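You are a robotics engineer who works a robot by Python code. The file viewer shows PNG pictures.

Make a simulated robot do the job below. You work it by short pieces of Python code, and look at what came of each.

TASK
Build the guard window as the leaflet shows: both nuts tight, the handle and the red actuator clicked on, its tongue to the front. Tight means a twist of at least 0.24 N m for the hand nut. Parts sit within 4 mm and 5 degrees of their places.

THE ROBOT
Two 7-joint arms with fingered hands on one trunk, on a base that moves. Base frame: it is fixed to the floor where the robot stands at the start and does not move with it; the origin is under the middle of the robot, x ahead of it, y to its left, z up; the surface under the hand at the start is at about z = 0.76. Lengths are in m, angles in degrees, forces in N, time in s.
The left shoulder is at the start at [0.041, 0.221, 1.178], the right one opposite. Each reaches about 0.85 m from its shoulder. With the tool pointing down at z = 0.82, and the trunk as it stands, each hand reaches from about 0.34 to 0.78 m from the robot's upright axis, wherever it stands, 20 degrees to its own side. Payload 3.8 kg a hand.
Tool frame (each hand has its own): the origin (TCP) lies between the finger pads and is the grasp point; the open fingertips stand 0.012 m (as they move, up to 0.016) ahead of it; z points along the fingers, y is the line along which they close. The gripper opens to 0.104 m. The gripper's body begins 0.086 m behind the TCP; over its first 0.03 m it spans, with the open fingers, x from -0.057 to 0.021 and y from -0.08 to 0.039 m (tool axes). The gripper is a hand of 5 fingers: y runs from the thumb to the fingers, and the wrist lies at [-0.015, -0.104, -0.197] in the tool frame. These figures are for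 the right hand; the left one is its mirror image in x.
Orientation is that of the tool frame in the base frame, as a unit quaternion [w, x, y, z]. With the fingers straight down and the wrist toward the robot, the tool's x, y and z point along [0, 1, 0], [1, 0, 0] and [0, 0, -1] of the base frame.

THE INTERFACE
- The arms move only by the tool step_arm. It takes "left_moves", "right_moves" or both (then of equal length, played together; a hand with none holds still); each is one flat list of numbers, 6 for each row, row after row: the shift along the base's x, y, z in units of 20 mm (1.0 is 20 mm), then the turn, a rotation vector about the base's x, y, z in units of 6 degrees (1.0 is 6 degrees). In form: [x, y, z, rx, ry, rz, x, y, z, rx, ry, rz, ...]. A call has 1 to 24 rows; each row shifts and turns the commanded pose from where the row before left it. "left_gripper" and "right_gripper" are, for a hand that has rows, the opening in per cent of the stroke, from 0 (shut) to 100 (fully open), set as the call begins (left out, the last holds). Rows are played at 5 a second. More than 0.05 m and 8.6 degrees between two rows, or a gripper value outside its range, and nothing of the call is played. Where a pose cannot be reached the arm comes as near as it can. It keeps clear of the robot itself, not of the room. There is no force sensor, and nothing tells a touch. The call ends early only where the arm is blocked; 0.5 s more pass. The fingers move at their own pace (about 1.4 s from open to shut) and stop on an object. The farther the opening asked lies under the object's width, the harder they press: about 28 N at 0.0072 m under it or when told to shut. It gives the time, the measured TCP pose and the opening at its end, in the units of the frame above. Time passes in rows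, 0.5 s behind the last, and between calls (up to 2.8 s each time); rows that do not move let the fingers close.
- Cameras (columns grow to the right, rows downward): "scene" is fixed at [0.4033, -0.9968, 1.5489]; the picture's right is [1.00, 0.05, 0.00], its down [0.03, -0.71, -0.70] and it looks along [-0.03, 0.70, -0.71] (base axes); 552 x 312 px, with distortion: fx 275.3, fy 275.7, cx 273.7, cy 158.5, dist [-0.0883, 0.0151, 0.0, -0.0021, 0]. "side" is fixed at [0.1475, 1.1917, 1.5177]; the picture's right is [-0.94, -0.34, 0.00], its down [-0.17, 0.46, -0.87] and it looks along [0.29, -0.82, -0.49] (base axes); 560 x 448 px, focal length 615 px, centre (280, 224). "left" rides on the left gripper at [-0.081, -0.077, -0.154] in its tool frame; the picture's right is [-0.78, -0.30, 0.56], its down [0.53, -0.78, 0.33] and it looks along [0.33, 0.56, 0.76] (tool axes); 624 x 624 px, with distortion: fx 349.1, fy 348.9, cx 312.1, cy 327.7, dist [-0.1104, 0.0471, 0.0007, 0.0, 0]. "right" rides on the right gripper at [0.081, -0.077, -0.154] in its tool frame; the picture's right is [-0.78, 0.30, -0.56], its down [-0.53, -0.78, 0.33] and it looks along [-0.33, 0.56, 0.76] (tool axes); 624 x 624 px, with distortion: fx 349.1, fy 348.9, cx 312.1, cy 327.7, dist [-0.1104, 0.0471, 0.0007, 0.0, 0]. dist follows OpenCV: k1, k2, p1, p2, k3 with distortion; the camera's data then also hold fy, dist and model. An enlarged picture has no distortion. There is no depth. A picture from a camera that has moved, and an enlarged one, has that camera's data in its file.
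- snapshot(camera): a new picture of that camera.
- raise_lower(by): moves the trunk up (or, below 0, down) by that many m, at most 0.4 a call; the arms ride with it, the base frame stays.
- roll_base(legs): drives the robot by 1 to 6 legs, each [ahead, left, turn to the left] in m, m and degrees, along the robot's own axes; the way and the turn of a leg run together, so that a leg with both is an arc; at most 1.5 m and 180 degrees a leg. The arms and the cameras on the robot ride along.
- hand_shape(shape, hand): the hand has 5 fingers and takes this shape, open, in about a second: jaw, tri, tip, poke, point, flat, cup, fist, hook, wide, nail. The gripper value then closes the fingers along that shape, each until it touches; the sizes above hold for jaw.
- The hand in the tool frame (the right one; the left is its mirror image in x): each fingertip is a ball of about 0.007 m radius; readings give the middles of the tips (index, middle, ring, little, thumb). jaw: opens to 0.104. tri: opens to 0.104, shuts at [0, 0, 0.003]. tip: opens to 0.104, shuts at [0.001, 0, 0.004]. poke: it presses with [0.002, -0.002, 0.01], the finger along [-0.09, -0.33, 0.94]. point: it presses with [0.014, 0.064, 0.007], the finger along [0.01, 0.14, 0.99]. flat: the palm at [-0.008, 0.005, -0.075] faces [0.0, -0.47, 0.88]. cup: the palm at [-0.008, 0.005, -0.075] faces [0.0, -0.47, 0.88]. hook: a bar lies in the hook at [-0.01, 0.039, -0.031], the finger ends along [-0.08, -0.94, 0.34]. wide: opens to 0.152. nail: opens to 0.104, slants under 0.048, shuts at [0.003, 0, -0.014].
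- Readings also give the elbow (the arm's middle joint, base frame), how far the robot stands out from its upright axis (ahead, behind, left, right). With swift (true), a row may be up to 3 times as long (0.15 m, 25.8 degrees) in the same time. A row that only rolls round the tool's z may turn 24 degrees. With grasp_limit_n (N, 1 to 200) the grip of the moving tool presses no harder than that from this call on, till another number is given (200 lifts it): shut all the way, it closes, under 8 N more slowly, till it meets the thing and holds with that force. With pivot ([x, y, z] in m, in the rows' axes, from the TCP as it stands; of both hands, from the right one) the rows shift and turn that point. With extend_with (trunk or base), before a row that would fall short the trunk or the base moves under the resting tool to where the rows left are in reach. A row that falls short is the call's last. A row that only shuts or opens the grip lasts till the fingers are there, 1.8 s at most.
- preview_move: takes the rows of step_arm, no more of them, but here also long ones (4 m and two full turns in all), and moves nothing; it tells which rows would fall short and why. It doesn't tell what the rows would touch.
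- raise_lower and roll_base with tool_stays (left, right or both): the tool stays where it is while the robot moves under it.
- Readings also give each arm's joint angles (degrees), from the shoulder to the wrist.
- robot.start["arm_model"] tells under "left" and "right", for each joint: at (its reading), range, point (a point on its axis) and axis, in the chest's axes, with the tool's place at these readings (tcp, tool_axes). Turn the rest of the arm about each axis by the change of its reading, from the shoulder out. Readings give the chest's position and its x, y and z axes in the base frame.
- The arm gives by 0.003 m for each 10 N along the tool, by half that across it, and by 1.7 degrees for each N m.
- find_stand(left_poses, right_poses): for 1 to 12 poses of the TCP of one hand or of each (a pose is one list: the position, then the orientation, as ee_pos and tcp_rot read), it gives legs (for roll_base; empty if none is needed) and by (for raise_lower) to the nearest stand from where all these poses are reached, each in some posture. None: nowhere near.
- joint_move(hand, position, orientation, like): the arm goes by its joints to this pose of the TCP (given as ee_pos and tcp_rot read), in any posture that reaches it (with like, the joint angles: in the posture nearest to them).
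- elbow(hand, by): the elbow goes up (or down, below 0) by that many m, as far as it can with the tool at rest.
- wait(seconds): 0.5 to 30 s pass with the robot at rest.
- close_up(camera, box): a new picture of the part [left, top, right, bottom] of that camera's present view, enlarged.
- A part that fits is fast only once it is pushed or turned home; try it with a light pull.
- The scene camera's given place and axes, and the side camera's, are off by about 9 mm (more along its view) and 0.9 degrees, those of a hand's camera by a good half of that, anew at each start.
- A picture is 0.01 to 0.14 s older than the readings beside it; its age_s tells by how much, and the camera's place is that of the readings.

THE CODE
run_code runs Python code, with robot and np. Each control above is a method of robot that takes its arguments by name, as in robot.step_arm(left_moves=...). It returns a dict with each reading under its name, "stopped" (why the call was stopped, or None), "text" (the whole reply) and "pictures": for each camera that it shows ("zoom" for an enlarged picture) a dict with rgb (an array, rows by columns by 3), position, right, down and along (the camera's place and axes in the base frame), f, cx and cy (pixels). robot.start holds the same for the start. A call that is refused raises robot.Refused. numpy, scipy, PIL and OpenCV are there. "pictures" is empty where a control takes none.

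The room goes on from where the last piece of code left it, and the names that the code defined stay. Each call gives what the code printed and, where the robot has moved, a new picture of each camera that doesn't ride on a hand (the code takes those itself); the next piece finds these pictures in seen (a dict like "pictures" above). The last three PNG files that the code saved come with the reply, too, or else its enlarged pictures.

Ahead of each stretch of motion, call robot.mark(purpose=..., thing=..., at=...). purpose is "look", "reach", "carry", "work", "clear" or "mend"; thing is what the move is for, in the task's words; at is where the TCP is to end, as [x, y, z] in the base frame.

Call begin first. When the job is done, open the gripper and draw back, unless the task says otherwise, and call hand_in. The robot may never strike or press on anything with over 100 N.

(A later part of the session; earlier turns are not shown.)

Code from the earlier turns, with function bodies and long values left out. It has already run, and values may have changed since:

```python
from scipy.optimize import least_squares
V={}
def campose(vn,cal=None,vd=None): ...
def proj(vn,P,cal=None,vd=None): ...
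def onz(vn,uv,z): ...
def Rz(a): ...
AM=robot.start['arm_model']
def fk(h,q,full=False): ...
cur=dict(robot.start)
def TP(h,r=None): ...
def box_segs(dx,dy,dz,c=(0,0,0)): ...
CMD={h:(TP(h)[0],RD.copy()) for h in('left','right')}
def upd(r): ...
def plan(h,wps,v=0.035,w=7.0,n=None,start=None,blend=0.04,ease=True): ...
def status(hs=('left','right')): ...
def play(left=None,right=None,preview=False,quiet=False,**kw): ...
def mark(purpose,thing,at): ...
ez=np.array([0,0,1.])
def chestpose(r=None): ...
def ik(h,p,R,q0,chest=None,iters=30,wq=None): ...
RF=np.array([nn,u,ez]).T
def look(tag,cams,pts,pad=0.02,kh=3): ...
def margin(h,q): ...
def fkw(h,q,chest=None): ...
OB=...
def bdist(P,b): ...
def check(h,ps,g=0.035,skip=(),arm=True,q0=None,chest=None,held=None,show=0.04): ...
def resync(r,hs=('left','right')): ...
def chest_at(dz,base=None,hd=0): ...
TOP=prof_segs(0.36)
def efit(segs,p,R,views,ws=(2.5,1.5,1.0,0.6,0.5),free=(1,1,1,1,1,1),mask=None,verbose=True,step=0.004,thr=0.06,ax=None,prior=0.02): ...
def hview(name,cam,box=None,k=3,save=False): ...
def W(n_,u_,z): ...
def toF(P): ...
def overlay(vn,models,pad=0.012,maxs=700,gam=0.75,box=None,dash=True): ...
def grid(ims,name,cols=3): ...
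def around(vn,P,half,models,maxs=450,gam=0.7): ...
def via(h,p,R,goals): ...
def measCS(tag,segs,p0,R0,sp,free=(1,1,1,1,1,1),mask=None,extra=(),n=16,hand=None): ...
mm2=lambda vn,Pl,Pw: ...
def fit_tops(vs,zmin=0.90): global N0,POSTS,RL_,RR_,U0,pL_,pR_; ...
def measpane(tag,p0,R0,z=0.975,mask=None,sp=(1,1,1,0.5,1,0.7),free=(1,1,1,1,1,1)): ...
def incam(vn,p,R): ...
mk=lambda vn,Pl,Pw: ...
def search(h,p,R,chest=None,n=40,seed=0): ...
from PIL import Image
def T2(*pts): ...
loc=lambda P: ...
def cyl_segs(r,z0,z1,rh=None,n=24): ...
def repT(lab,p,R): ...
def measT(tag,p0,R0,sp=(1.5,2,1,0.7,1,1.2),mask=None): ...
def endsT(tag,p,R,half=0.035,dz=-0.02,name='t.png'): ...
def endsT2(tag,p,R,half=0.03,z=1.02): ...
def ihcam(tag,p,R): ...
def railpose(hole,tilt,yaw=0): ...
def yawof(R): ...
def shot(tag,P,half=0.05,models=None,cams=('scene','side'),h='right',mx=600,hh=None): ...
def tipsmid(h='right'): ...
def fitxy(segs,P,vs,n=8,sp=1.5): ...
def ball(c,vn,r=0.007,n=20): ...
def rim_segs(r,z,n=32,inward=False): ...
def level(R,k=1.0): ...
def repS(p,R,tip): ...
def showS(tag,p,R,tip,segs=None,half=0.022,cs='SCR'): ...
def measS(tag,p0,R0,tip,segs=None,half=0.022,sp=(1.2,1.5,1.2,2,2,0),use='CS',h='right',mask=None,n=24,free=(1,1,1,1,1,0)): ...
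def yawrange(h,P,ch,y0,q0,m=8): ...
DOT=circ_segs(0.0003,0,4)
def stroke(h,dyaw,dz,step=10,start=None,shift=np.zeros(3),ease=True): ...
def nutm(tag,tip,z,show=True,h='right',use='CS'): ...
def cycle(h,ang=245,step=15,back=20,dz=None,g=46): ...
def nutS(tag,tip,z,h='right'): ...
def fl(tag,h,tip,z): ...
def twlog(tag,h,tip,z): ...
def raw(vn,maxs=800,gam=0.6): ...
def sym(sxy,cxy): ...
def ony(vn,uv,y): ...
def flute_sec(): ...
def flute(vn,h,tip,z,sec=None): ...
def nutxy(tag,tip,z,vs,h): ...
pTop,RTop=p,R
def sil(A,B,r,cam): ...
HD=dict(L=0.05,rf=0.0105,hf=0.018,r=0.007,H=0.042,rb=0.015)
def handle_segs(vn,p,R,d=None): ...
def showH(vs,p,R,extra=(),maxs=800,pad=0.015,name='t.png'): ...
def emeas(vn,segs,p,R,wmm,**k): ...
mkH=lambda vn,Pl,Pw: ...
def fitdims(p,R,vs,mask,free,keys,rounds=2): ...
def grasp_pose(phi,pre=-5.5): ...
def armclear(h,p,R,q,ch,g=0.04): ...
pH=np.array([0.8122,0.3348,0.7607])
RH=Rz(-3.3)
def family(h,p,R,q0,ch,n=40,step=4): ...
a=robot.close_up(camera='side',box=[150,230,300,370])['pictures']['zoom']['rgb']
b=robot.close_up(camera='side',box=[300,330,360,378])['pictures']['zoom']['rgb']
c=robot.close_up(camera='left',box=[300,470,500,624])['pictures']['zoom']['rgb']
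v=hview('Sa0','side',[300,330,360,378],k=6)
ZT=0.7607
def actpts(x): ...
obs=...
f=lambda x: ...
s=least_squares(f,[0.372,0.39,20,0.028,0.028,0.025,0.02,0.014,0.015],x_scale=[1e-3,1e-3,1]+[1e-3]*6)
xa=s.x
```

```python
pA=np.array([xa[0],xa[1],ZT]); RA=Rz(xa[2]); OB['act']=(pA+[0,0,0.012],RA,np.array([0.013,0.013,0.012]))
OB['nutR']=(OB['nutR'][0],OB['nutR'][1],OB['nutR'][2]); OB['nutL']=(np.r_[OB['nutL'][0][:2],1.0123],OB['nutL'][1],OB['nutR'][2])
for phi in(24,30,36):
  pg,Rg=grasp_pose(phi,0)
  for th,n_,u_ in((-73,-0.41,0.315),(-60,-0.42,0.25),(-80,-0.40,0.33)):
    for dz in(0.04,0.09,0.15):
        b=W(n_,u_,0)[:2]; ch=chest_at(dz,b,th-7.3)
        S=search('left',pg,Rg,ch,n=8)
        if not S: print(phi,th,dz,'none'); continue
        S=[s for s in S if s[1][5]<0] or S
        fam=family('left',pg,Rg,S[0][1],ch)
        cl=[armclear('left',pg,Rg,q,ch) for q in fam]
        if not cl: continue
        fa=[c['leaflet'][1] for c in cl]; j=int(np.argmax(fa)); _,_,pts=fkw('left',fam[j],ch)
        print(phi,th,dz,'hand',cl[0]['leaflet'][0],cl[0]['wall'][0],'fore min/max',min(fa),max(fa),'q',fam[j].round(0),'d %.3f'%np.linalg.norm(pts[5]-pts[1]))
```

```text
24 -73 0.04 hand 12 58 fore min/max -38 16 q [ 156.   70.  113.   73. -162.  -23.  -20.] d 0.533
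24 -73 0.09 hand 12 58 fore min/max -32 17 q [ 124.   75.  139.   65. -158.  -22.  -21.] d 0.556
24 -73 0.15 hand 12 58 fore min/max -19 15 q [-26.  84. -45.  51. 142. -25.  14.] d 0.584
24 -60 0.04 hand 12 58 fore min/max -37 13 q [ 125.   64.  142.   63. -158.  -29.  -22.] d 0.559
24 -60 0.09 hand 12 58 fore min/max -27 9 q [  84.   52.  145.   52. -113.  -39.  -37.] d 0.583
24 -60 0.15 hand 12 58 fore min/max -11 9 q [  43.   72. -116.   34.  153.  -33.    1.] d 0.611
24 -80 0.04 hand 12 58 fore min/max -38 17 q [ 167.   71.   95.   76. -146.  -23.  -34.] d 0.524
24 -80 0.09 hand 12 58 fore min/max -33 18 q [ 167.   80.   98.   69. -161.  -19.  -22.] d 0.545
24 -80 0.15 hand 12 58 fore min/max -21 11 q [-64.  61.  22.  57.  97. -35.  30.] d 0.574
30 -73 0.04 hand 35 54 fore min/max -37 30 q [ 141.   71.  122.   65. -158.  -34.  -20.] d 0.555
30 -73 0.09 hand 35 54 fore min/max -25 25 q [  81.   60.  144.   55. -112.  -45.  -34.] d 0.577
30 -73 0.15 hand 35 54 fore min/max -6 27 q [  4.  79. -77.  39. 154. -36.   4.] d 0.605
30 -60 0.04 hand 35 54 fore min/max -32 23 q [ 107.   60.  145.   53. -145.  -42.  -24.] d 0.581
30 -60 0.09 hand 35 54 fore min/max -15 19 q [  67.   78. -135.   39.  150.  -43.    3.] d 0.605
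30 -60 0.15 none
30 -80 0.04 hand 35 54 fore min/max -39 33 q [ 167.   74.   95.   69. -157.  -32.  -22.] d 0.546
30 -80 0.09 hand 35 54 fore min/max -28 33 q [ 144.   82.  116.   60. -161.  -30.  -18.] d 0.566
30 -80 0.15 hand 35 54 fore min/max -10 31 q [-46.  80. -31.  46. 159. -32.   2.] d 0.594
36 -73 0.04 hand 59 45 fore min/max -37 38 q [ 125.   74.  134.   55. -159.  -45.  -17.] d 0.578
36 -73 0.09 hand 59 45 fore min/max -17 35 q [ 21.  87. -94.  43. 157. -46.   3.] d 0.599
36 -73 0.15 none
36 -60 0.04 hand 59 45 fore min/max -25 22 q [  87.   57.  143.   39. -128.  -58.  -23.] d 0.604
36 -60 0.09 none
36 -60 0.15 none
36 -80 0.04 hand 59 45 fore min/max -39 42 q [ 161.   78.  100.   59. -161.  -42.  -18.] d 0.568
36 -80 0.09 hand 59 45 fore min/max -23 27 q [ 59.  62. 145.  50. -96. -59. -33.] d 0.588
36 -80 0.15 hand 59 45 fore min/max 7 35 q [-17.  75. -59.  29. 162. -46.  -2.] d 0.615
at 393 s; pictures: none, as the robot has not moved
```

```python
pg,Rg=grasp_pose(30,0); print(pg,toF(pg))
p0,R0=CMD['left']
P1=np.array([0.62,0.20,1.11])
ps1=plan('left',[(p0+[0,0,0.058],R0,0.03),(P1,Rg)],v=0.035,w=8.0)
print(len(ps1)); q=check('left',ps1,g=0.032,show=0.05)
play(left=ps1,preview=True)
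b0=np.array(cur['robot x, y, heading'][:2]); bT=W(-0.405,0.31,0)[:2]; hT=-83.3
def arcleg(b0,h0,bT,hT):
    th=np.radians(hT-h0); ch=Rz(-h0)[:2,:2]@(bT-b0); v=Rz(-(hT-h0)/2)[:2,:2]@ch/np.sinc(th/2/np.pi); return [v[0],v[1],hT-h0]
def arcpose(b0,h0,leg,t):
    th=leg[2]*t; return b0+Rz(h0+th/2)[:2,:2]@np.array(leg[:2])*t*np.sinc(np.radians(th)/2/np.pi),h0+th
leg=arcleg(b0,0,bT,hT); print('leg',leg,bT)
for t in np.linspace(0,1,11):
    b,h=arcpose(b0,0,leg,t); ch=chest_at(0.15,b,h); q,e,pts=ik('left',P1,Rg,q,ch)
    cs=[toF(np.r_[b+Rz(h)[:2,:2]@c,0])[:2].round(3) for c in(np.array([0.10,0.145]),np.array([0.22,0.26]),np.array([-0.36,0.26]))]
    print(round(t,1),toF(np.r_[b,0])[:2].round(3),round(h),q.round(0),'e %.1f'%(e*1e3),'elb',pts[3].round(2),'d %.2f'%np.linalg.norm(pts[5]-pts[1]),cs)
ps2=plan('left',[(pg+[0,0,0.29],Rg,0.05),(pg,Rg)],start=(P1,Rg))
for i,(p,R) in enumerate(ps2):
    q,e,pts=ik('left',p,R,q,ch)
    if i%2==0 or i==len(ps2)-1: print(i,p.round(3),q.round(0),'e %.1f'%(e*1e3),pts[3].round(2),armclear('left',p,R,q,ch))
```

```text
[0.8137 0.3347 0.8068] [0.3147 0.4381 0.8068]
17
clear: {'studL': (23, 0, 'hand24'), 'top': (18, 0, 'hand6'), 'nutL': (7, 0, 'hand0')} | q_end [  97.   36. -102.   55.   97.  -79.   15.] min margin 36 err 0.0
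17 rows; every row is in reach
left fingertips at the last pose, as now bent (base frame): [[0.644, 0.189, 1.089], [0.645, 0.207, 1.089], [0.643, 0.223, 1.159], [0.646, 0.235, 1.166], [0.591, 0.201, 1.122]]
leg [np.float64(-0.24464349057303392), np.float64(0.33650364715020403), -83.3] [0.0835 0.2992]
0.0 [-0.394 -0.07 ] 0 [  96.   36. -102.   56.   97.  -79.   16.] e 0.0 elb [0.31 0.29 1.35] d 0.58 [array([-0.313,  0.086]), array([-0.209,  0.216]), array([-0.784,  0.142])]
0.1 [-0.42  -0.038] -8 [  97.   45. -103.   62.   96.  -79.   22.] e 0.0 elb [0.32 0.32 1.35] d 0.56 [array([-0.318,  0.105]), array([-0.196,  0.218]), array([-0.775,  0.228])]
0.2 [-0.441 -0.002] -17 [  99.   53. -104.   68.   94.  -79.   28.] e 0.0 elb [0.33 0.36 1.36] d 0.55 [array([-0.319,  0.125]), array([-0.182,  0.219]), array([-0.754,  0.313])]
0.3 [-0.457  0.036] -25 [ 101.   63. -105.   75.   92.  -80.   34.] e 0.0 elb [0.35 0.39 1.35] d 0.53 [array([-0.318,  0.144]), array([-0.169,  0.217]), array([-0.721,  0.393])]
0.4 [-0.468  0.076] -33 [ 103.   72. -106.   82.   90.  -81.   40.] e 0.0 elb [0.37 0.41 1.35] d 0.51 [array([-0.314,  0.163]), array([-0.156,  0.214]), array([-0.677,  0.468])]
0.5 [-0.472  0.118] -42 [ 105.   82. -107.   89.   87.  -83.   46.] e 0.0 elb [0.39 0.44 1.34] d 0.48 [array([-0.307,  0.181]), array([-0.143,  0.208]), array([-0.622,  0.536])]
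0.6 [-0.47   0.159] -50 [ 107.   92. -106.   96.   84.  -86.   51.] e 0.0 elb [0.41 0.46 1.33] d 0.46 [array([-0.298,  0.198]), array([-0.132,  0.201]), array([-0.558,  0.594])]
0.7 [-0.462  0.2  ] -58 [ 108.  102. -105.  104.   81.  -90.   56.] e 0.0 elb [0.44 0.48 1.31] d 0.43 [array([-0.287,  0.214]), array([-0.122,  0.193]), array([-0.487,  0.644])]
0.8 [-0.449  0.239] -67 [ 108.  113. -102.  111.   79.  -93.   61.] e 0.0 elb [0.46 0.5  1.3 ] d 0.40 [array([-0.273,  0.227]), array([-0.113,  0.183]), array([-0.408,  0.682])]
0.9 [-0.429  0.276] -75 [ 108.  124. -100.  118.   77.  -96.   65.] e 0.0 elb [0.49 0.51 1.28] d 0.37 [array([-0.257,  0.239]), array([-0.105,  0.172]), array([-0.326,  0.708])]
1.0 [-0.405  0.31 ] -83 [107. 135. -97. 125.  76. -99.  69.] e 0.0 elb [0.51 0.52 1.27] d 0.34 [array([-0.24 ,  0.248]), array([-0.099,  0.159]), array([-0.24 ,  0.722])]
0 [0.635 0.211 1.109] [107. 136. -97. 123.  76. -98.  66.] e 0.0 [0.51 0.52 1.27] {'leaflet': (64, 275), 'wall': (215, 245)}
2 [0.691 0.249 1.105] [106. 137. -95. 112.  75. -96.  54.] e 0.0 [0.5  0.52 1.27] {'leaflet': (46, 262), 'wall': (165, 195)}
4 [0.746 0.288 1.101] [106. 135. -94.  98.  75. -94.  42.] e 0.0 [0.51 0.52 1.28] {'leaflet': (65, 252), 'wall': (114, 145)}
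6 [0.8   0.325 1.089] [106. 131. -95.  82.  75. -90.  31.] e 0.0 [0.52 0.5  1.28] {'leaflet': (78, 239), 'wall': (66, 96)}
8 [0.814 0.335 1.026] [ 110.  130. -105.   76.   74.  -82.   28.] e 0.0 [0.53 0.49 1.27] {'leaflet': (38, 190), 'wall': (54, 84)}
10 [0.814 0.335 0.958] [ 115.  129. -117.   70.   74.  -73.   27.] e 0.0 [0.53 0.48 1.25] {'leaflet': (46, 134), 'wall': (54, 84)}
12 [0.814 0.335 0.89 ] [ 124.  127. -130.   61.   74.  -64.   25.] e 0.0 [0.54 0.46 1.23] {'leaflet': (53, 77), 'wall': (54, 84)}
14 [0.814 0.335 0.822] [ 140.  126. -146.   46.   75.  -57.   18.] e 0.0 [0.54 0.42 1.2 ] {'leaflet': (38, 23), 'wall': (54, 84)}
15 [0.814 0.335 0.807] [ 146.  127. -147.   42.   72.  -57.   16.] e 0.0 [0.54 0.41 1.18] {'leaflet': (35, 9), 'wall': (54, 84)}
at 393 s; pictures: scene, side
```

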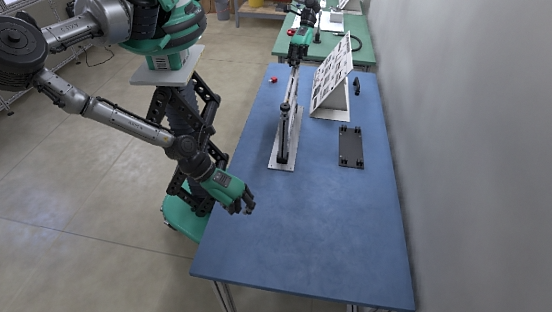

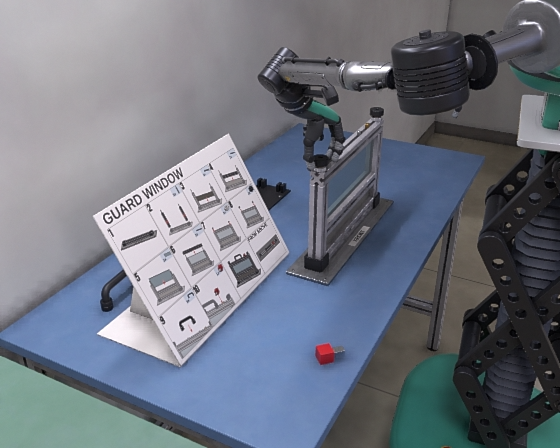

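```python
mark('reach','handle',pg)
r=play(left=ps1)
print(cur['robot x, y, heading'],cur['chest position'])
vs=look('p1',['scene','side'],[W(0,0.18,1.03),W(0,-0.18,1.03),W(0,0.18,0.96),W(0,-0.18,0.96)],0.02)
hview('Lp1','left',[-30,-30,654,654],k=3)
grid([raw(v) for v in vs+['Lp1']],'t.png',3)
```

```text
t 397.4 17 rows
left [0.6194 0.1981 1.1091] err mm [-0.6 -1.9 -0.9] deg [0.05 0.17 0.35] w 0.048 elbow [0.3101, 0.2901, 1.3503] q [95.6, 36.0, -100.2, 55.2, 95.6, -79.9, 15.8]
[0.0462, -0.0793, 0.0] [0.0178, -0.0803, 1.3325]
at 397 s; pictures: scene, side, t.png
```

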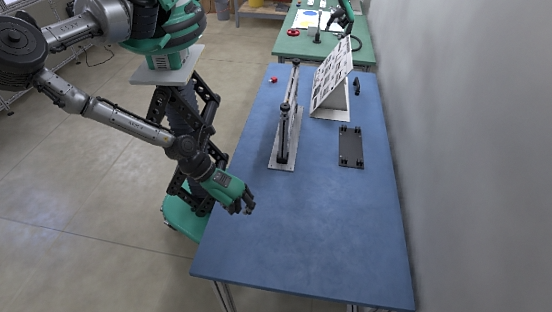

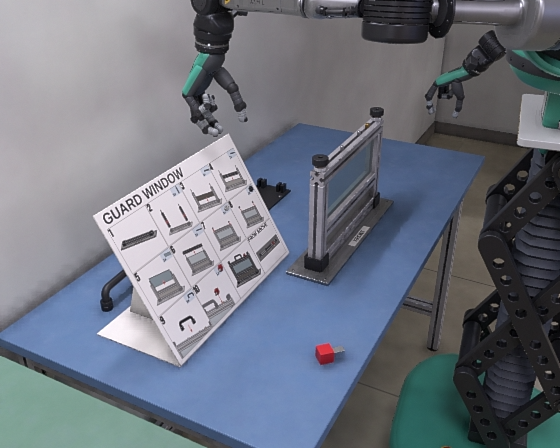

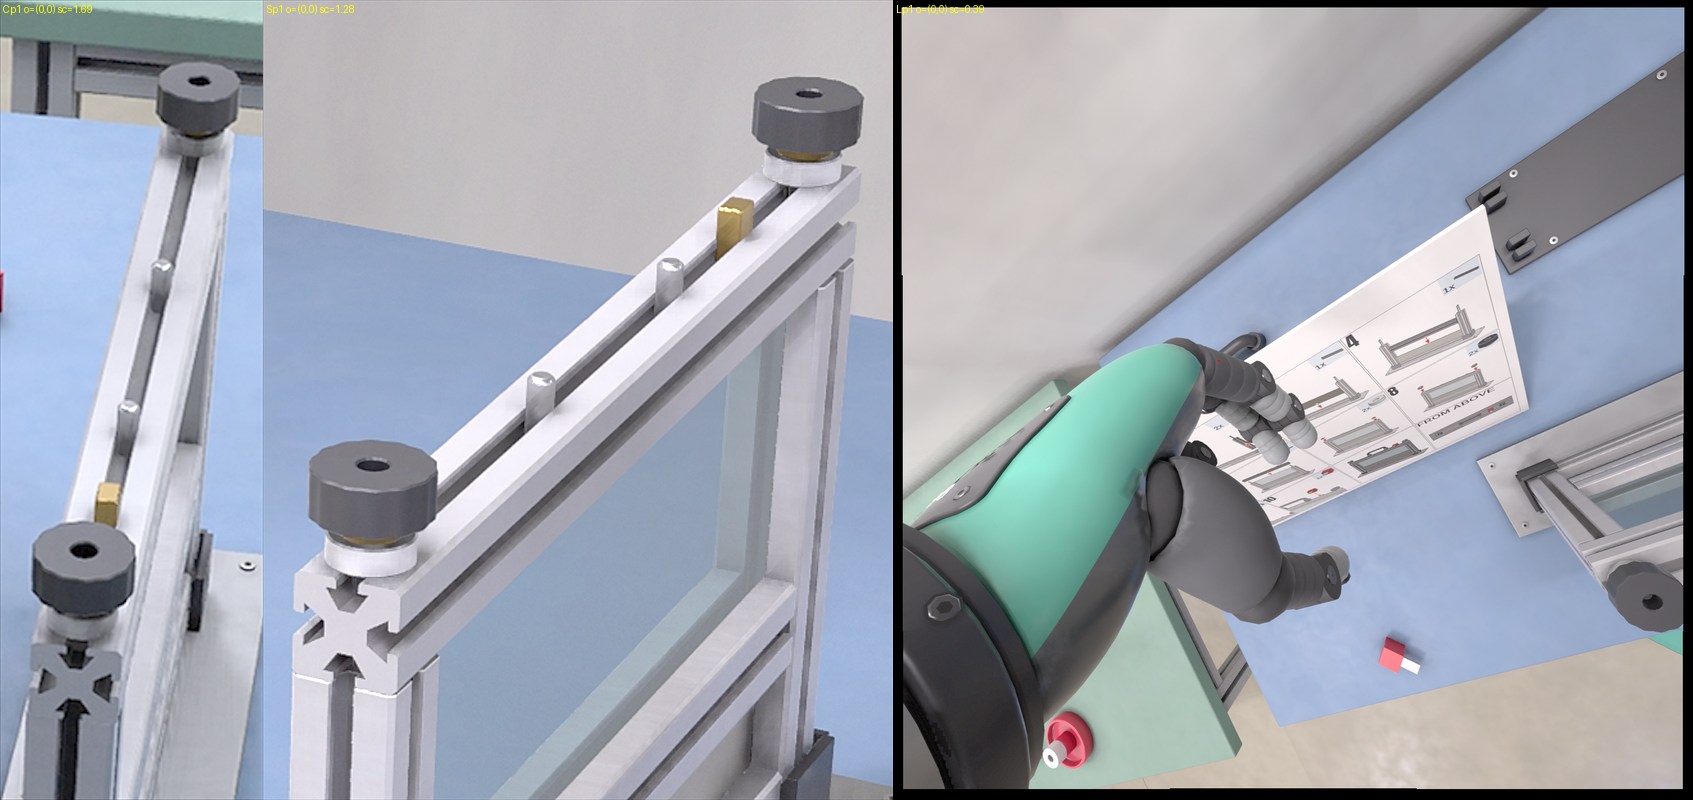

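```python
ims=[]
for u_ in(0.05,-0.05,-0.105):
    for vn in('Cp1','Sp1'):
        ims.append(around(vn,W(0,u_,1.004),0.012,DOT if isinstance(DOT,list) and isinstance(DOT[0],tuple) and len(DOT[0])==3 else [(DOT,W(0,u_,1.009),np.eye(3))],maxs=420))
grid(ims,'t.png',6); print([(i.size) for i in ims])
```

```text
[(187, 187), (335, 335), (200, 200), (316, 316), (208, 208), (307, 307)]
at 397 s; pictures: t.png
```

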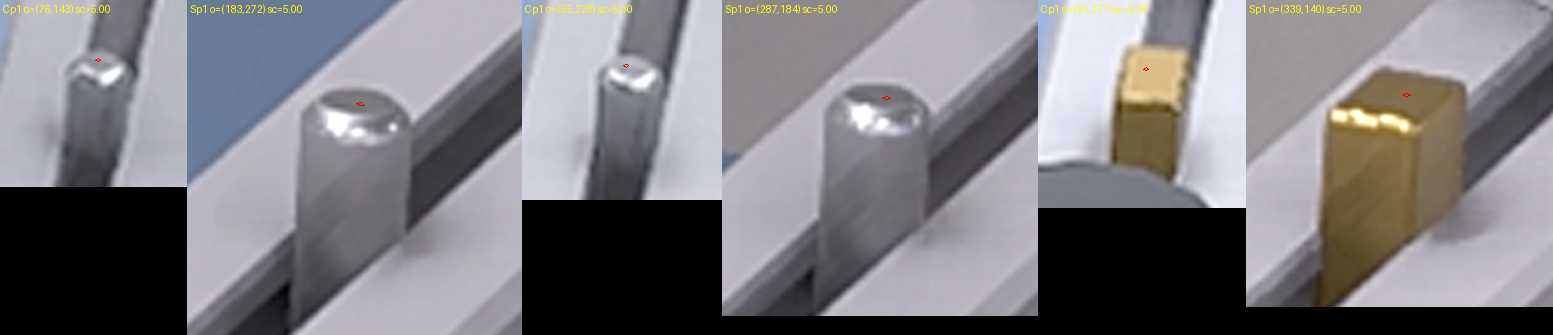

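```python
pinL=T2((99,65),(356,105)); pinR=T2((630,69),(877,99)); peg=T2((1156,73),(1398,95))
for k,P in(('pinL',pinL),('pinR',pinR),('peg',peg)): print(k,(toF(P)*1e3).round(1))
pT2,RT2=efit(TOP,pTop,RTop,['Cp1','Sp1'],ws=(1.5,1.0,0.6,0.5),ax=RF); repT('top',pT2,RT2)
```

```text
[ 0.4525 -0.0107  1.0087] {'Cp1': [0.4, -0.1], 'Sp1': [0.2, 0.1]}
[ 0.4401 -0.1095  1.0087] {'Cp1': [0.4, -0.1], 'Sp1': [0.2, 0.1]}
[ 0.4333 -0.1644  1.0088] {'Cp1': [-0.5, 0.1], 'Sp1': [-0.3, -0.1]}
pinL [   0.4   49.5 1008.7]
pinR [   0.7  -50.1 1008.7]
peg [   0.9 -105.3 1008.8]
{'Cp1': (481, 0.37), 'Sp1': (709, 0.23)}
top centre [  0.3  -0.  984.1] rot [0.03 0.82 0.13] | holes bottom: R [   0.5 -165.   969. ] L [ -0.4 165.  969.2]
at 397 s; pictures: none, as the robot has not moved
```

```python
l1=[float(x*0.6) for x in leg]; print('expect',arcpose(b0,0,leg,0.6))
r=robot.roll_base(legs=[l1],tool_stays='left'); print(r['stopped']); print(r['text'][:900])
resync(r,('right',)) ; upd(r); status(); print(cur['robot x, y, heading'],cur['chest position'])
```

```text
expect (array([-0.   ,  0.158]), -49.98)
None
time: 405.1
left_ee_pos: [0.6211, 0.1947, 1.1089]
left_tcp_rot: [-0.188, 0.703, 0.662, -0.179]
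left_gripper_width: 0.048
left_shape: tri
left_fingertips: [[-0.0083, 0.0308, 0.0044], [0.0082, 0.0308, 0.0041], [0.0252, -0.007, -0.0555], [0.0368, -0.008, -0.0616], [0.0002, -0.0319, 0.0031]]
left_joint angles: [103.1, 91.7, -102.0, 95.8, 84.5, -86.1, 51.1]
left_elbow: [0.4168, 0.4602, 1.3316]
right_ee_pos: [-0.201, -0.3412, 0.9268]
right_tcp_rot: [0.001, 0.975, 0.221, -0.002]
right_gripper_width: 0.0522
right_shape: tri
right_fingertips: [[0.0097, 0.0327, 0.0039], [-0.0092, 0.0335, 0.0038], [-0.0253, -0.007, -0.0555], [-0.0359, -0.0082, -0.0618], [-0.0005, -0.0343, 0.0031]]
right_joint angles: [66.0, 114.1, -114.4, 123.9, 13.9, -22.1, 77.7]
right_elbow: [-0.4346, -0.1023, 1.3611]
trunk travel left (down, up): [-0.401, 0.056]
robot x, y, heading: [0.0028, 0.1562, -50.3]
stands out: [0.436, 0.
left [0.6211 0.1947 1.1089] err mm [ 1.1 -5.3 -1.1] deg [-0.15  0.1  -0.1 ] w 0.048 elbow [0.4168, 0.4602, 1.3316] q [103.1, 91.7, -102.0, 95.8, 84.5, -86.1, 51.1]
right [-0.201  -0.3412  0.9268] err mm [-0.4 -2.7 -3. ] deg [-0.09  0.14  0.87] w 0.0522 elbow [-0.4346, -0.1023, 1.3611] q [66.0, 114.1, -114.4, 123.9, 13.9, -22.1, 77.7]
[0.0028, 0.1562, -50.3] [-0.0181, 0.1776, 1.331]
at 405 s; pictures: scene, side
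```

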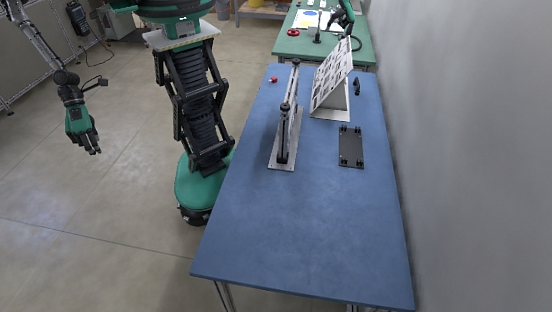

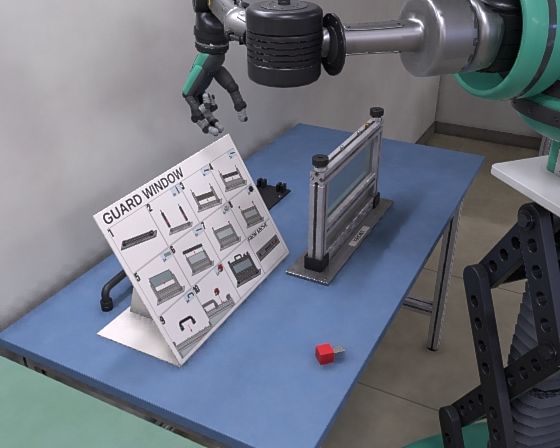

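```python
sc=800/V['Lp1']['rgb'].shape[0]
for nm,(x,y) in{'green corner':(1241,745),'green end':(1135,545),'blue corner':(1280,726),'blue edge':(1650,636)}.items():
    print(nm,toF(onz('Lp1',np.array([(x-893)/sc,y/sc]),0.76)).round(3))
hview('Cb','scene',[130,40,290,240],k=4); hview('Sb','side',[360,250,560,448],k=3)
b1=np.array(cur['robot x, y, heading'][:2]); h1=cur['robot x, y, heading'][2]
def foot(z): 
    C=[(0.22,0.26),(0.22,-0.26),(-0.36,-0.26),(-0.36,0.26)]
    return [(np.array([*C[i],z]),np.array([*C[(i+1)%4],z]),[ez],'box') for i in range(4)]
grid([overlay(vn,[(foot(0.2),np.r_[b1,0],Rz(h1))],box=[0,0,V[vn]['rgb'].shape[1],V[vn]['rgb'].shape[0]],maxs=800,gam=0.6) for vn in('Cb','Sb')],'t.png',2)
print(cur['stands out'])
```

```text
green corner [-0.214  0.733  0.76 ]
green end [0.144 0.75  0.76 ]
blue corner [-0.199  0.647  0.76 ]
blue edge [-0.199  0.147  0.76 ]
[0.436, 0.376, 0.591, 0.561]
at 405 s; pictures: t.png
```

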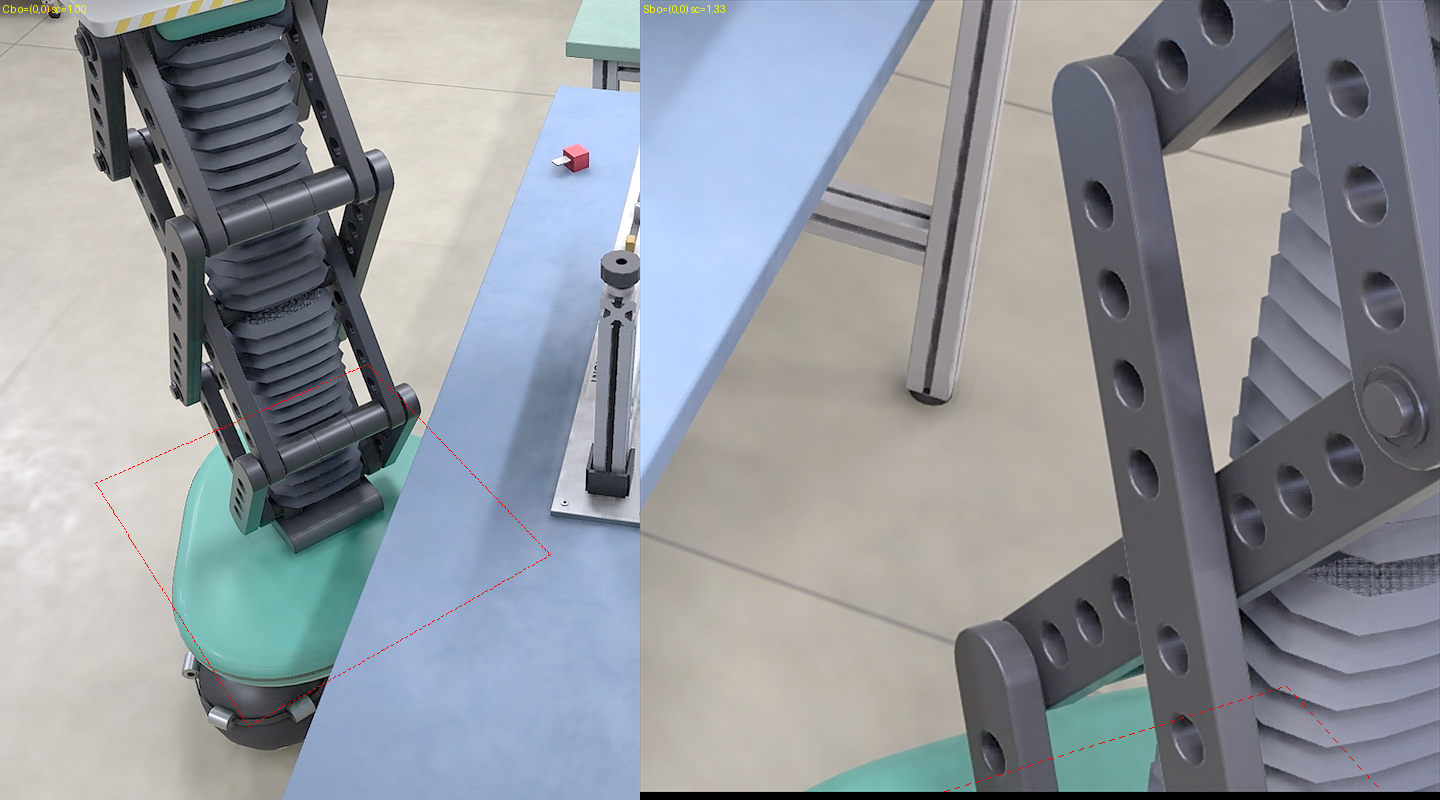

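```python
bT=W(-0.402,0.315,0)[:2]; hT=-85.3
l2=[float(x) for x in arcleg(b1,h1,bT,hT)]; print(l2,bT)
r=robot.roll_base(legs=[l2],tool_stays='left'); print(r['stopped'])
resync(r,('right',)); upd(r); status(['left']); print(cur['robot x, y, heading'],toF(np.r_[cur['robot x, y, heading'][:2],0]),cur['chest position'])
```

```text
[-0.10643105807466582, 0.13595852714120046, -35.0] [0.0871 0.3038]
None
left [0.6213 0.1955 1.109 ] err mm [ 1.3 -4.5 -1. ] deg [-0.35  0.11 -0.21] w 0.048 elbow [0.5122, 0.5096, 1.2876] q [102.0, 136.3, -94.2, 125.0, 78.8, -95.2, 69.6]
[0.0838, 0.305, -85.0] [-0.4055  0.3158  0.    ] [0.0811, 0.3317, 1.3314]
at 410 s; pictures: scene, side
```

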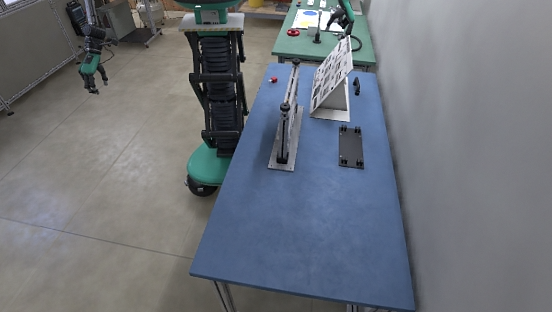

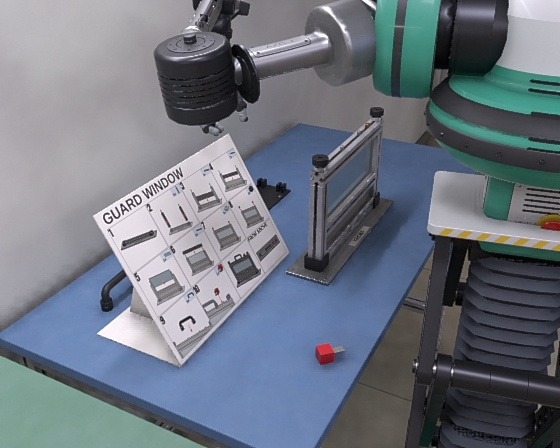

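```python
CMD['left']=(TP('left')[0]+[0,0,0.001],CMD['left'][1]); ch=chestpose()
q0=np.array(cur['left_joint angles'])
for zh in(1.06,0.95):
    ps=plan('left',[(pg+[0,0,1.11-pg[2]],Rg,0.05),(np.r_[pg[:2],zh],Rg)]); q=q0
    for p,R in ps: q,e,pts=ik('left',p,R,q,ch)
    fam=family('left',*ps[-1],q,ch,n=40,step=4); print('hover',zh,q.round(0),pts[3].round(3))
    for qq in fam[::3]:
        el=fkw('left',qq,ch)[2][3]; q=qq; worst=1e9; mg=1e9
        for z in np.linspace(zh,pg[2],14):
            p=np.r_[pg[:2],z]; q,e,pts=ik('left',p,Rg,q,ch); worst=min(worst,armclear('left',p,Rg,q,ch)['leaflet'][1]); mg=min(mg,margin('left',q))
        print(qq.round(0),'elb',el.round(2),'->',q.round(0),pts[3].round(2),'fore',worst,'margin',round(mg),'e %.1f'%(e*1e3))
```

```text
hover 1.06 [104. 132. -98.  77.  78. -84.  28.] [0.528 0.496 1.288]
[ 166.  136.  -93.   77.   18. -112.    3.] elb [0.52 0.37 1.15] -> [ 170.  141. -105.   42.   20.  -71.    0.] [0.51 0.36 1.12] fore -7 margin 0 e 0.0
[ 152.  135.  -95.   77.   34. -108.   12.] elb [0.52 0.42 1.17] -> [ 165.  140. -112.   42.   29.  -70.    4.] [0.51 0.37 1.13] fore -5 margin 4 e 0.0
[ 136.  134.  -96.   77.   49. -102.   20.] elb [0.52 0.45 1.2 ] -> [ 157.  137. -123.   42.   44.  -66.    9.] [0.52 0.39 1.15] fore -1 margin 8 e 0.0
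[120. 133. -97.  77.  64. -93.  25.] elb [0.52 0.48 1.24] -> [ 149.  132. -135.   42.   60.  -61.   13.] [0.53 0.41 1.17] fore 4 margin 12 e 0.0
[104. 132. -98.  77.  78. -84.  28.] elb [0.53 0.5  1.29] -> [ 142.  127. -147.   42.   76.  -55.   16.] [0.54 0.41 1.19] fore 11 margin 0 e 0.0
[ 87. 130. -98.  77.  91. -74.  29.] elb [0.53 0.5  1.34] -> [ 142.  127. -147.   42.   76.  -55.   16.] [0.54 0.41 1.19] fore 11 margin 0 e 0.0
[ 70. 129. -97.  77. 105. -64.  28.] elb [0.54 0.48 1.38] -> [ 142.  127. -147.   42.   76.  -55.   16.] [0.54 0.41 1.19] fore 11 margin 0 e 0.0
[ 53. 127. -96.  77. 120. -56.  24.] elb [0.54 0.46 1.42] -> [  62.   90. -147.   57.  164.  -23.    6.] [0.6  0.33 1.3 ] fore 27 margin 0 e 23.7
[ 38. 127. -94.  77. 135. -49.  17.] elb [0.55 0.42 1.45] -> [  62.   90. -147.   57.  164.  -23.    6.] [0.6  0.33 1.3 ] fore 27 margin 0 e 23.7
[ 23. 126. -92.  77. 152. -45.   9.] elb [0.55 0.39 1.47] -> [  62.   90. -147.   57.  164.  -23.    6.] [0.6  0.33 1.3 ] fore 27 margin 0 e 23.7
hover 0.95 [ 113.  130. -117.   70.   77.  -70.   27.] [0.532 0.48  1.256]
[165. 143. -98.  70.  21. -97.   4.] elb [0.5  0.38 1.12] -> [ 170.  141. -105.   42.   20.  -71.    0.] [0.51 0.36 1.12] fore -7 margin 0 e 0.0
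[ 151.  141. -104.   70.   37.  -92.   13.] elb [0.5  0.42 1.15] -> [ 162.  139. -116.   42.   34.  -69.    5.] [0.51 0.38 1.13] fore -4 margin 5 e 0.0
[ 137.  137. -110.   70.   52.  -85.   20.] elb [0.51 0.46 1.18] -> [ 154.  135. -127.   42.   49.  -65.   10.] [0.52 0.4  1.15] fore 1 margin 9 e 0.0
[ 123.  133. -115.   70.   67.  -76.   25.] elb [0.52 0.48 1.22] -> [ 147.  130. -139.   42.   65.  -59.   14.] [0.53 0.41 1.17] fore 7 margin 8 e 0.0
[ 107.  128. -118.   70.   81.  -67.   28.] elb [0.54 0.48 1.27] -> [ 143.  127. -147.   42.   76.  -55.   16.] [0.54 0.41 1.19] fore 11 margin 0 e 0.0
[  92.  123. -119.   70.   96.  -57.   28.] elb [0.55 0.47 1.31] -> [ 143.  127. -147.   42.   76.  -55.   16.] [0.54 0.41 1.19] fore 11 margin 0 e 0.0
[  76.  119. -118.   70.  111.  -49.   26.] elb [0.56 0.45 1.35] -> [ 143.  127. -147.   42.   76.  -55.   16.] [0.54 0.41 1.19] fore 11 margin 0 e 0.0
[  59.  115. -114.   70.  126.  -43.   21.] elb [0.57 0.42 1.37] -> [  62.   90. -147.   57.  164.  -23.    6.] [0.6  0.33 1.3 ] fore 27 margin 0 e 23.7
[  43.  113. -109.   70.  140.  -38.   14.] elb [0.58 0.4  1.39] -> [  62.   90. -147.   57.  164.  -23.    6.] [0.6  0.33 1.3 ] fore 27 margin 0 e 23.7
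[  28.  111. -102.   70.  155.  -35.    7.] elb [0.58 0.37 1.4 ] -> [  62.   90. -147.   57.  164.  -23.    6.] [0.6  0.33 1.3 ] fore 27 margin 0 e 23.7
at 410 s; pictures: none, as the robot has not moved
```

```python
def armpts(h,q,ch):
    c,C=ch; P,RR,pts,axs=fk(h,q,True); return pts@C.T+c,axs@C.T
print(OB['leaflet'])
# earlier picture with the forearm side-on: take the present one too
hview('Sarm','side',[130,0,400,150],k=4)
pts,axs=armpts('left',np.array(cur['left_joint angles']),chestpose()); print(pts.round(3)); print(axs.round(2))
print([k for k in V if k[0]=='S'][-25:])
```

```text
(array([0.6467, 0.2672, 0.8955]), array([[ 0.8584,  0.1272,  0.496 ],
       [-0.1101,  0.9919, -0.0708],
       [-0.501 ,  0.    ,  0.8654]]), array([0.004 , 0.2125, 0.1504]))
[[0.236 0.305 1.331]
 [0.305 0.311 1.331]
 [0.36  0.377 1.319]
 [0.512 0.515 1.291]
 [0.569 0.423 1.303]
 [0.63  0.211 1.333]
 [0.637 0.21  1.279]]
[[-1.   -0.08  0.  ]
 [-0.02  0.2   0.98]
 [-0.63 -0.76  0.14]
 [-0.04 -0.15 -0.99]
 [-0.27  0.95 -0.14]
 [-0.95 -0.29 -0.11]
 [-0.12  0.01  0.99]]
['S114', 'S117', 'S119', 'S120', 'S121', 'Sh', 'Sw', 'Sb', 'Sl', 'S122', 'S123', 'S124', 'S125', 'S126', 'S127', 'S128', 'S129', 'S130', 'S131s', 'S134', 'S145', 'S153', 'Sa0', 'Sp1', 'Sarm']
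at 410 s; pictures: 3610_zoom.png, 3611_zoom.png, 3612_zoom.png
```

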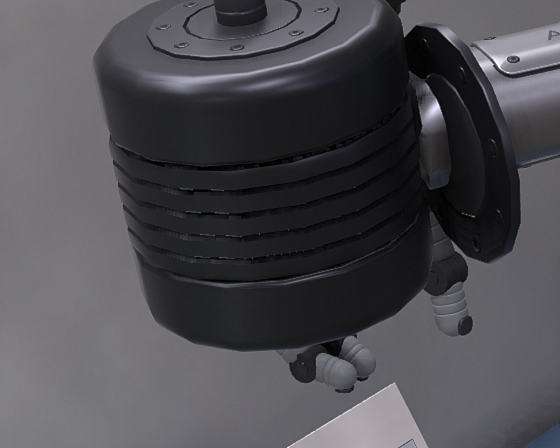

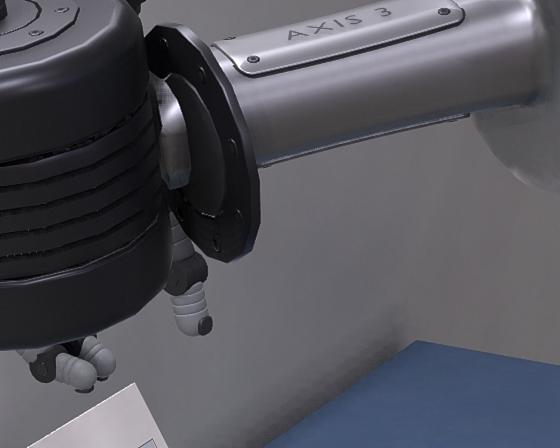

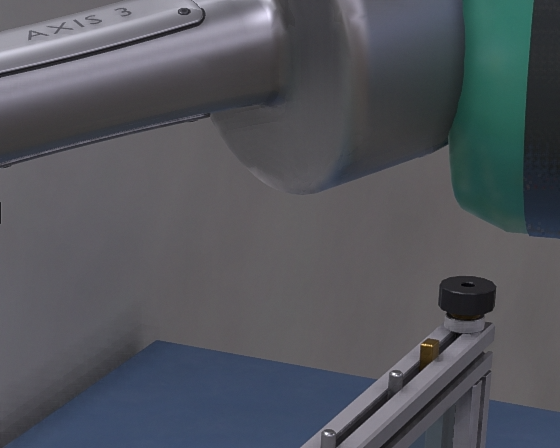

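```python
def fore(h,q,ch,keys=('leaflet',)):
    pts,axs=armpts(h,q,ch); d=pts[5]-pts[4]; L=np.linalg.norm(d)
    A=[pts[4]+d*t for t in np.linspace(0,1,45)]; r=[0.027]*45
    A+=[pts[5]+axs[5]*s for s in(-0.035,0,0.035)]; r+=[0.03]*3
    A+=[pts[3]+axs[3]*s for s in(-0.03,0,0.03)]; r+=[0.06]*3
    return round(min((bdist(np.array(A),OB[k])-np.array(r)).min() for k in keys)*1e3)
c0,C0=chestpose(); bq=cur['robot x, y, heading']
for dz in(0.15,0.12,0.19):
  ch=chest_at(dz,bq[:2],bq[2])
  for phi in(28,32,36):
    pg_,Rg_=grasp_pose(phi,0); q=q0
    ps=plan('left',[(pg_+[0,0,1.11-pg_[2]],Rg_,0.05),(pg_,Rg_)],v=0.02)
    for p,R in ps: q,e,pts=ik('left',p,R,q,ch)
    if e>1e-3: print(dz,phi,'e',e); continue
    fam=family('left',pg_,Rg_,q,ch)
    print(dz,phi,q.round(0),'fore',fore('left',q,ch),armclear('left',pg_,Rg_,q,ch),'d %.3f'%np.linalg.norm(pts[5]-pts[1]),[(round(f[2]),fore('left',f,ch)) for f in fam[::3]])
```

```text
0.15 28 [ 139.  128. -146.   46.   75.  -53.   19.] fore 15 {'leaflet': (28, 8), 'wall': (56, 92)} d 0.593 [(-106, -10), (-118, -5), (-130, 3), (-142, 12)]
0.15 32 [ 148.  126. -147.   37.   73.  -59.   13.] fore 19 {'leaflet': (43, 13), 'wall': (51, 76)} d 0.607 [(-112, 0), (-125, 5), (-138, 13)]
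0.15 36 [ 166.  123. -147.   18.   64.  -63.    2.] fore 23 {'leaflet': (59, 19), 'wall': (45, 60)} d 0.622 [(-137, 20)]
0.12 28 [ 131.  128. -139.   54.   74.  -56.   23.] fore 12 {'leaflet': (28, 5), 'wall': (56, 92)} d 0.579 [(-105, -18), (-115, -12), (-126, -3), (-136, 8), (-145, 19)]
0.12 32 [ 135.  125. -143.   47.   79.  -59.   18.] fore 18 {'leaflet': (43, 11), 'wall': (51, 76)} d 0.593 [(-106, -13), (-118, -6), (-129, 3), (-140, 14)]
0.12 36 [ 145.  123. -147.   36.   79.  -64.   12.] fore 21 {'leaflet': (59, 15), 'wall': (45, 60)} d 0.608 [(-110, -4), (-122, 2), (-134, 11), (-147, 21)]
0.19 28 [ 157.  130. -147.   29.   65.  -52.    9.] fore 16 {'leaflet': (28, 10), 'wall': (56, 92)} d 0.615 [(-117, 6), (-132, 10), (-147, 16)]
0.19 32 e 0.004057112583541813
0.19 36 e 0.01390386022134768
at 410 s; pictures: none, as the robot has not moved
```

```python
pg,Rg=grasp_pose(32,0)
ps=plan('left',[(np.r_[pg[:2],1.105],Rg,0.06),(np.r_[pg[:2],0.895],Rg)],v=0.032)
check('left',ps,g=0.03,show=0.06)
mark('reach','handle',pg)
r=play(left=ps,left_gripper=42)
print(cur['chest position'],fore('left',np.array(cur['left_joint angles']),chestpose()))
vs=look('h1',['scene','side'],[pH+[0,0.07,0],pH+[0,-0.07,0],pH+[0,0.07,0.15],pH+[0,-0.07,0.15]],0.04); hview('Lh1','left',[-30,-30,654,654],k=3)
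showH(vs+['Lh1'],pH,RH,maxs=600,pad=0.04)
```

```text
clear: {'wall': (51, 9, 'hand4'), 'leaflet': (44, 10, 'hand24')} | q_end [ 121.  126. -129.   59.   79.  -65.   23.] min margin 9 err 0.0
t 414.3 15 rows
left [0.8128 0.3331 0.8942] err mm [-1.  -1.6 -0.8] deg [-0.41  0.11 -0.2 ] w 0.0438 elbow [0.5386, 0.4561, 1.2336] q [120.5, 126.6, -128.6, 59.5, 79.7, -64.9, 22.7]
[0.0807, 0.3306, 1.3272] 90
at 414 s; pictures: scene, side, t.png
```

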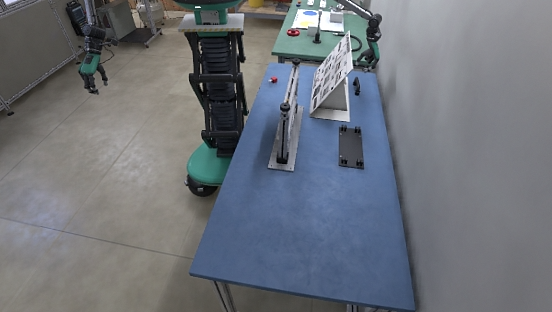

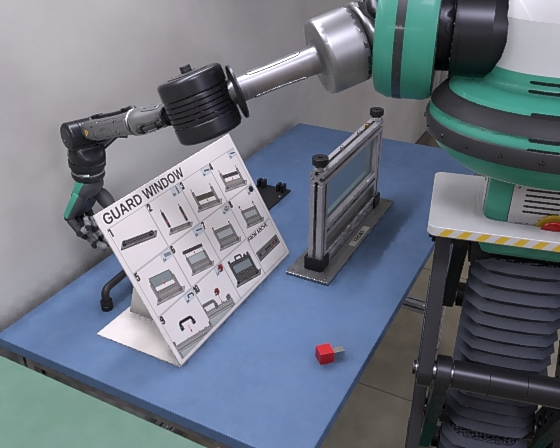

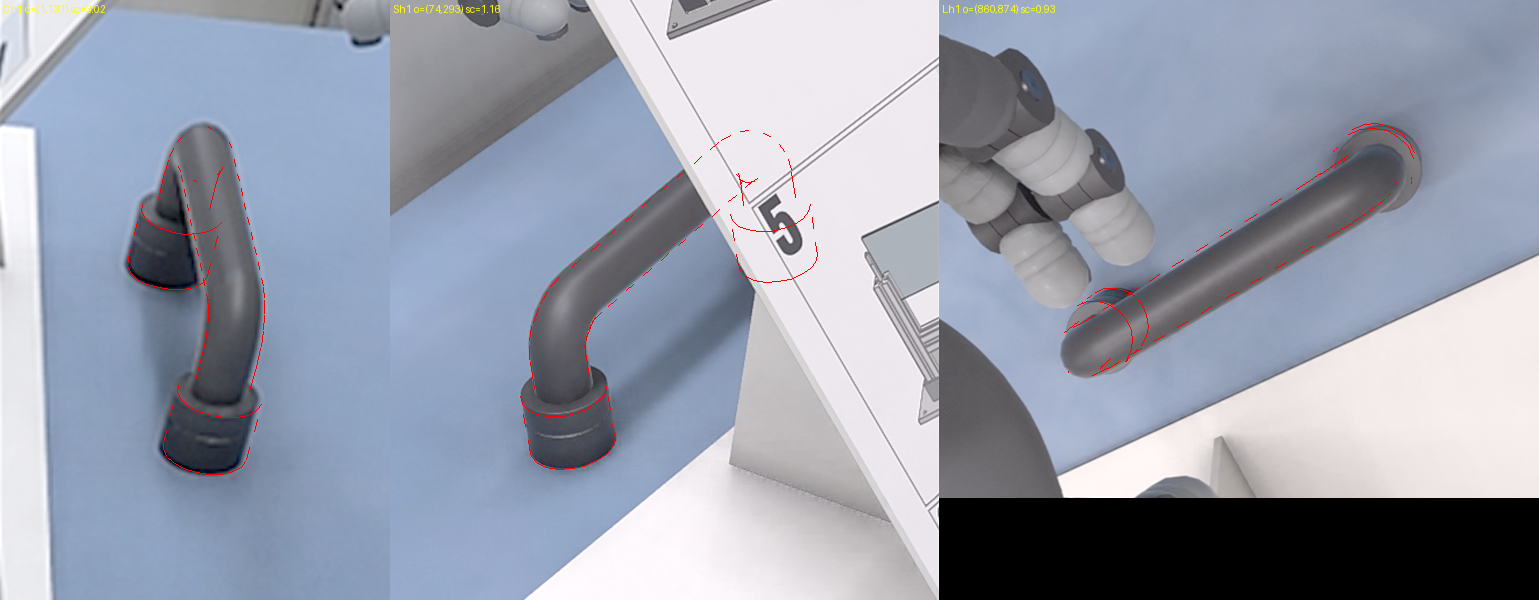

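```python
p_,R_=efit(handle_segs,pH,RH,['Lh1'],ws=(3,2,1.2,0.7,0.5),free=(1,1,0,0,0,1),step=0.003); print('hand cam',((p_-pH)*1e3).round(1),yawof(R_) if False else np.degrees(np.arctan2(R_[1,0],R_[0,0])))
p2_,R2_=efit(handle_segs,pH,RH,['Lh1','Ch1'],ws=(3,2,1.2,0.7,0.5),free=(1,1,0,0,0,1),step=0.003); print('both',((p2_-pH)*1e3).round(1),np.degrees(np.arctan2(R2_[1,0],R2_[0,0])))
showH(['Lh1'],p_,R_,maxs=800,pad=0.01,name='a.png')
q=np.array(cur['left_joint angles']); ch=chestpose()
for z in np.linspace(0.895,pg[2],6):
    q,e,pts=ik('left',np.r_[pg[:2],z],Rg,q,ch); print(round(z,3),q.round(0),'%.1f'%(e*1e3),fore('left',q,ch))
# leaflet edge and forearm in side picture
hview('Sarm','side',[50,60,270,260],k=4)
pts,axs=armpts('left',np.array(cur['left_joint angles']),ch); cam=campose('Sarm')[0]
c,Rb,Hh=OB['leaflet']
grid([overlay('Sarm',[(sil(pts[4],pts[5],0.027,cam),np.zeros(3),np.eye(3)),(box_segs(*(2*Hh)),c,Rb)],box=[0,0,880,800],maxs=880)],'t.png')
play(left=plan('left',[(pg,Rg)],v=0.02),preview=True)
```

```text
{'Lh1': (83, 0.1)}
hand cam [-1. -1.  0.] -3.5562317871548283
{'Lh1': (81, 0.11), 'Ch1': (134, 0.33)}
both [-0.9 -0.2  0. ] -3.5697131979016903
0.895 [ 120.  126. -128.   60.   80.  -65.   23.] 0.0 92
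0.877 [ 124.  126. -132.   56.   80.  -63.   22.] 0.0 78
0.86 [ 127.  125. -137.   53.   80.  -62.   21.] 0.0 64
0.842 [ 132.  125. -141.   49.   80.  -60.   19.] 0.0 49
0.824 [ 138.  125. -145.   44.   80.  -58.   16.] 0.0 35
0.807 [ 146.  126. -147.   38.   76.  -58.   13.] 0.0 19
6 rows; every row is in reach
left fingertips at the last pose, as now bent (base frame): [[0.835, 0.323, 0.786], [0.836, 0.341, 0.788], [0.838, 0.358, 0.855], [0.842, 0.369, 0.862], [0.787, 0.336, 0.818]]
at 414 s; pictures: scene, side, a.png, t.png
```

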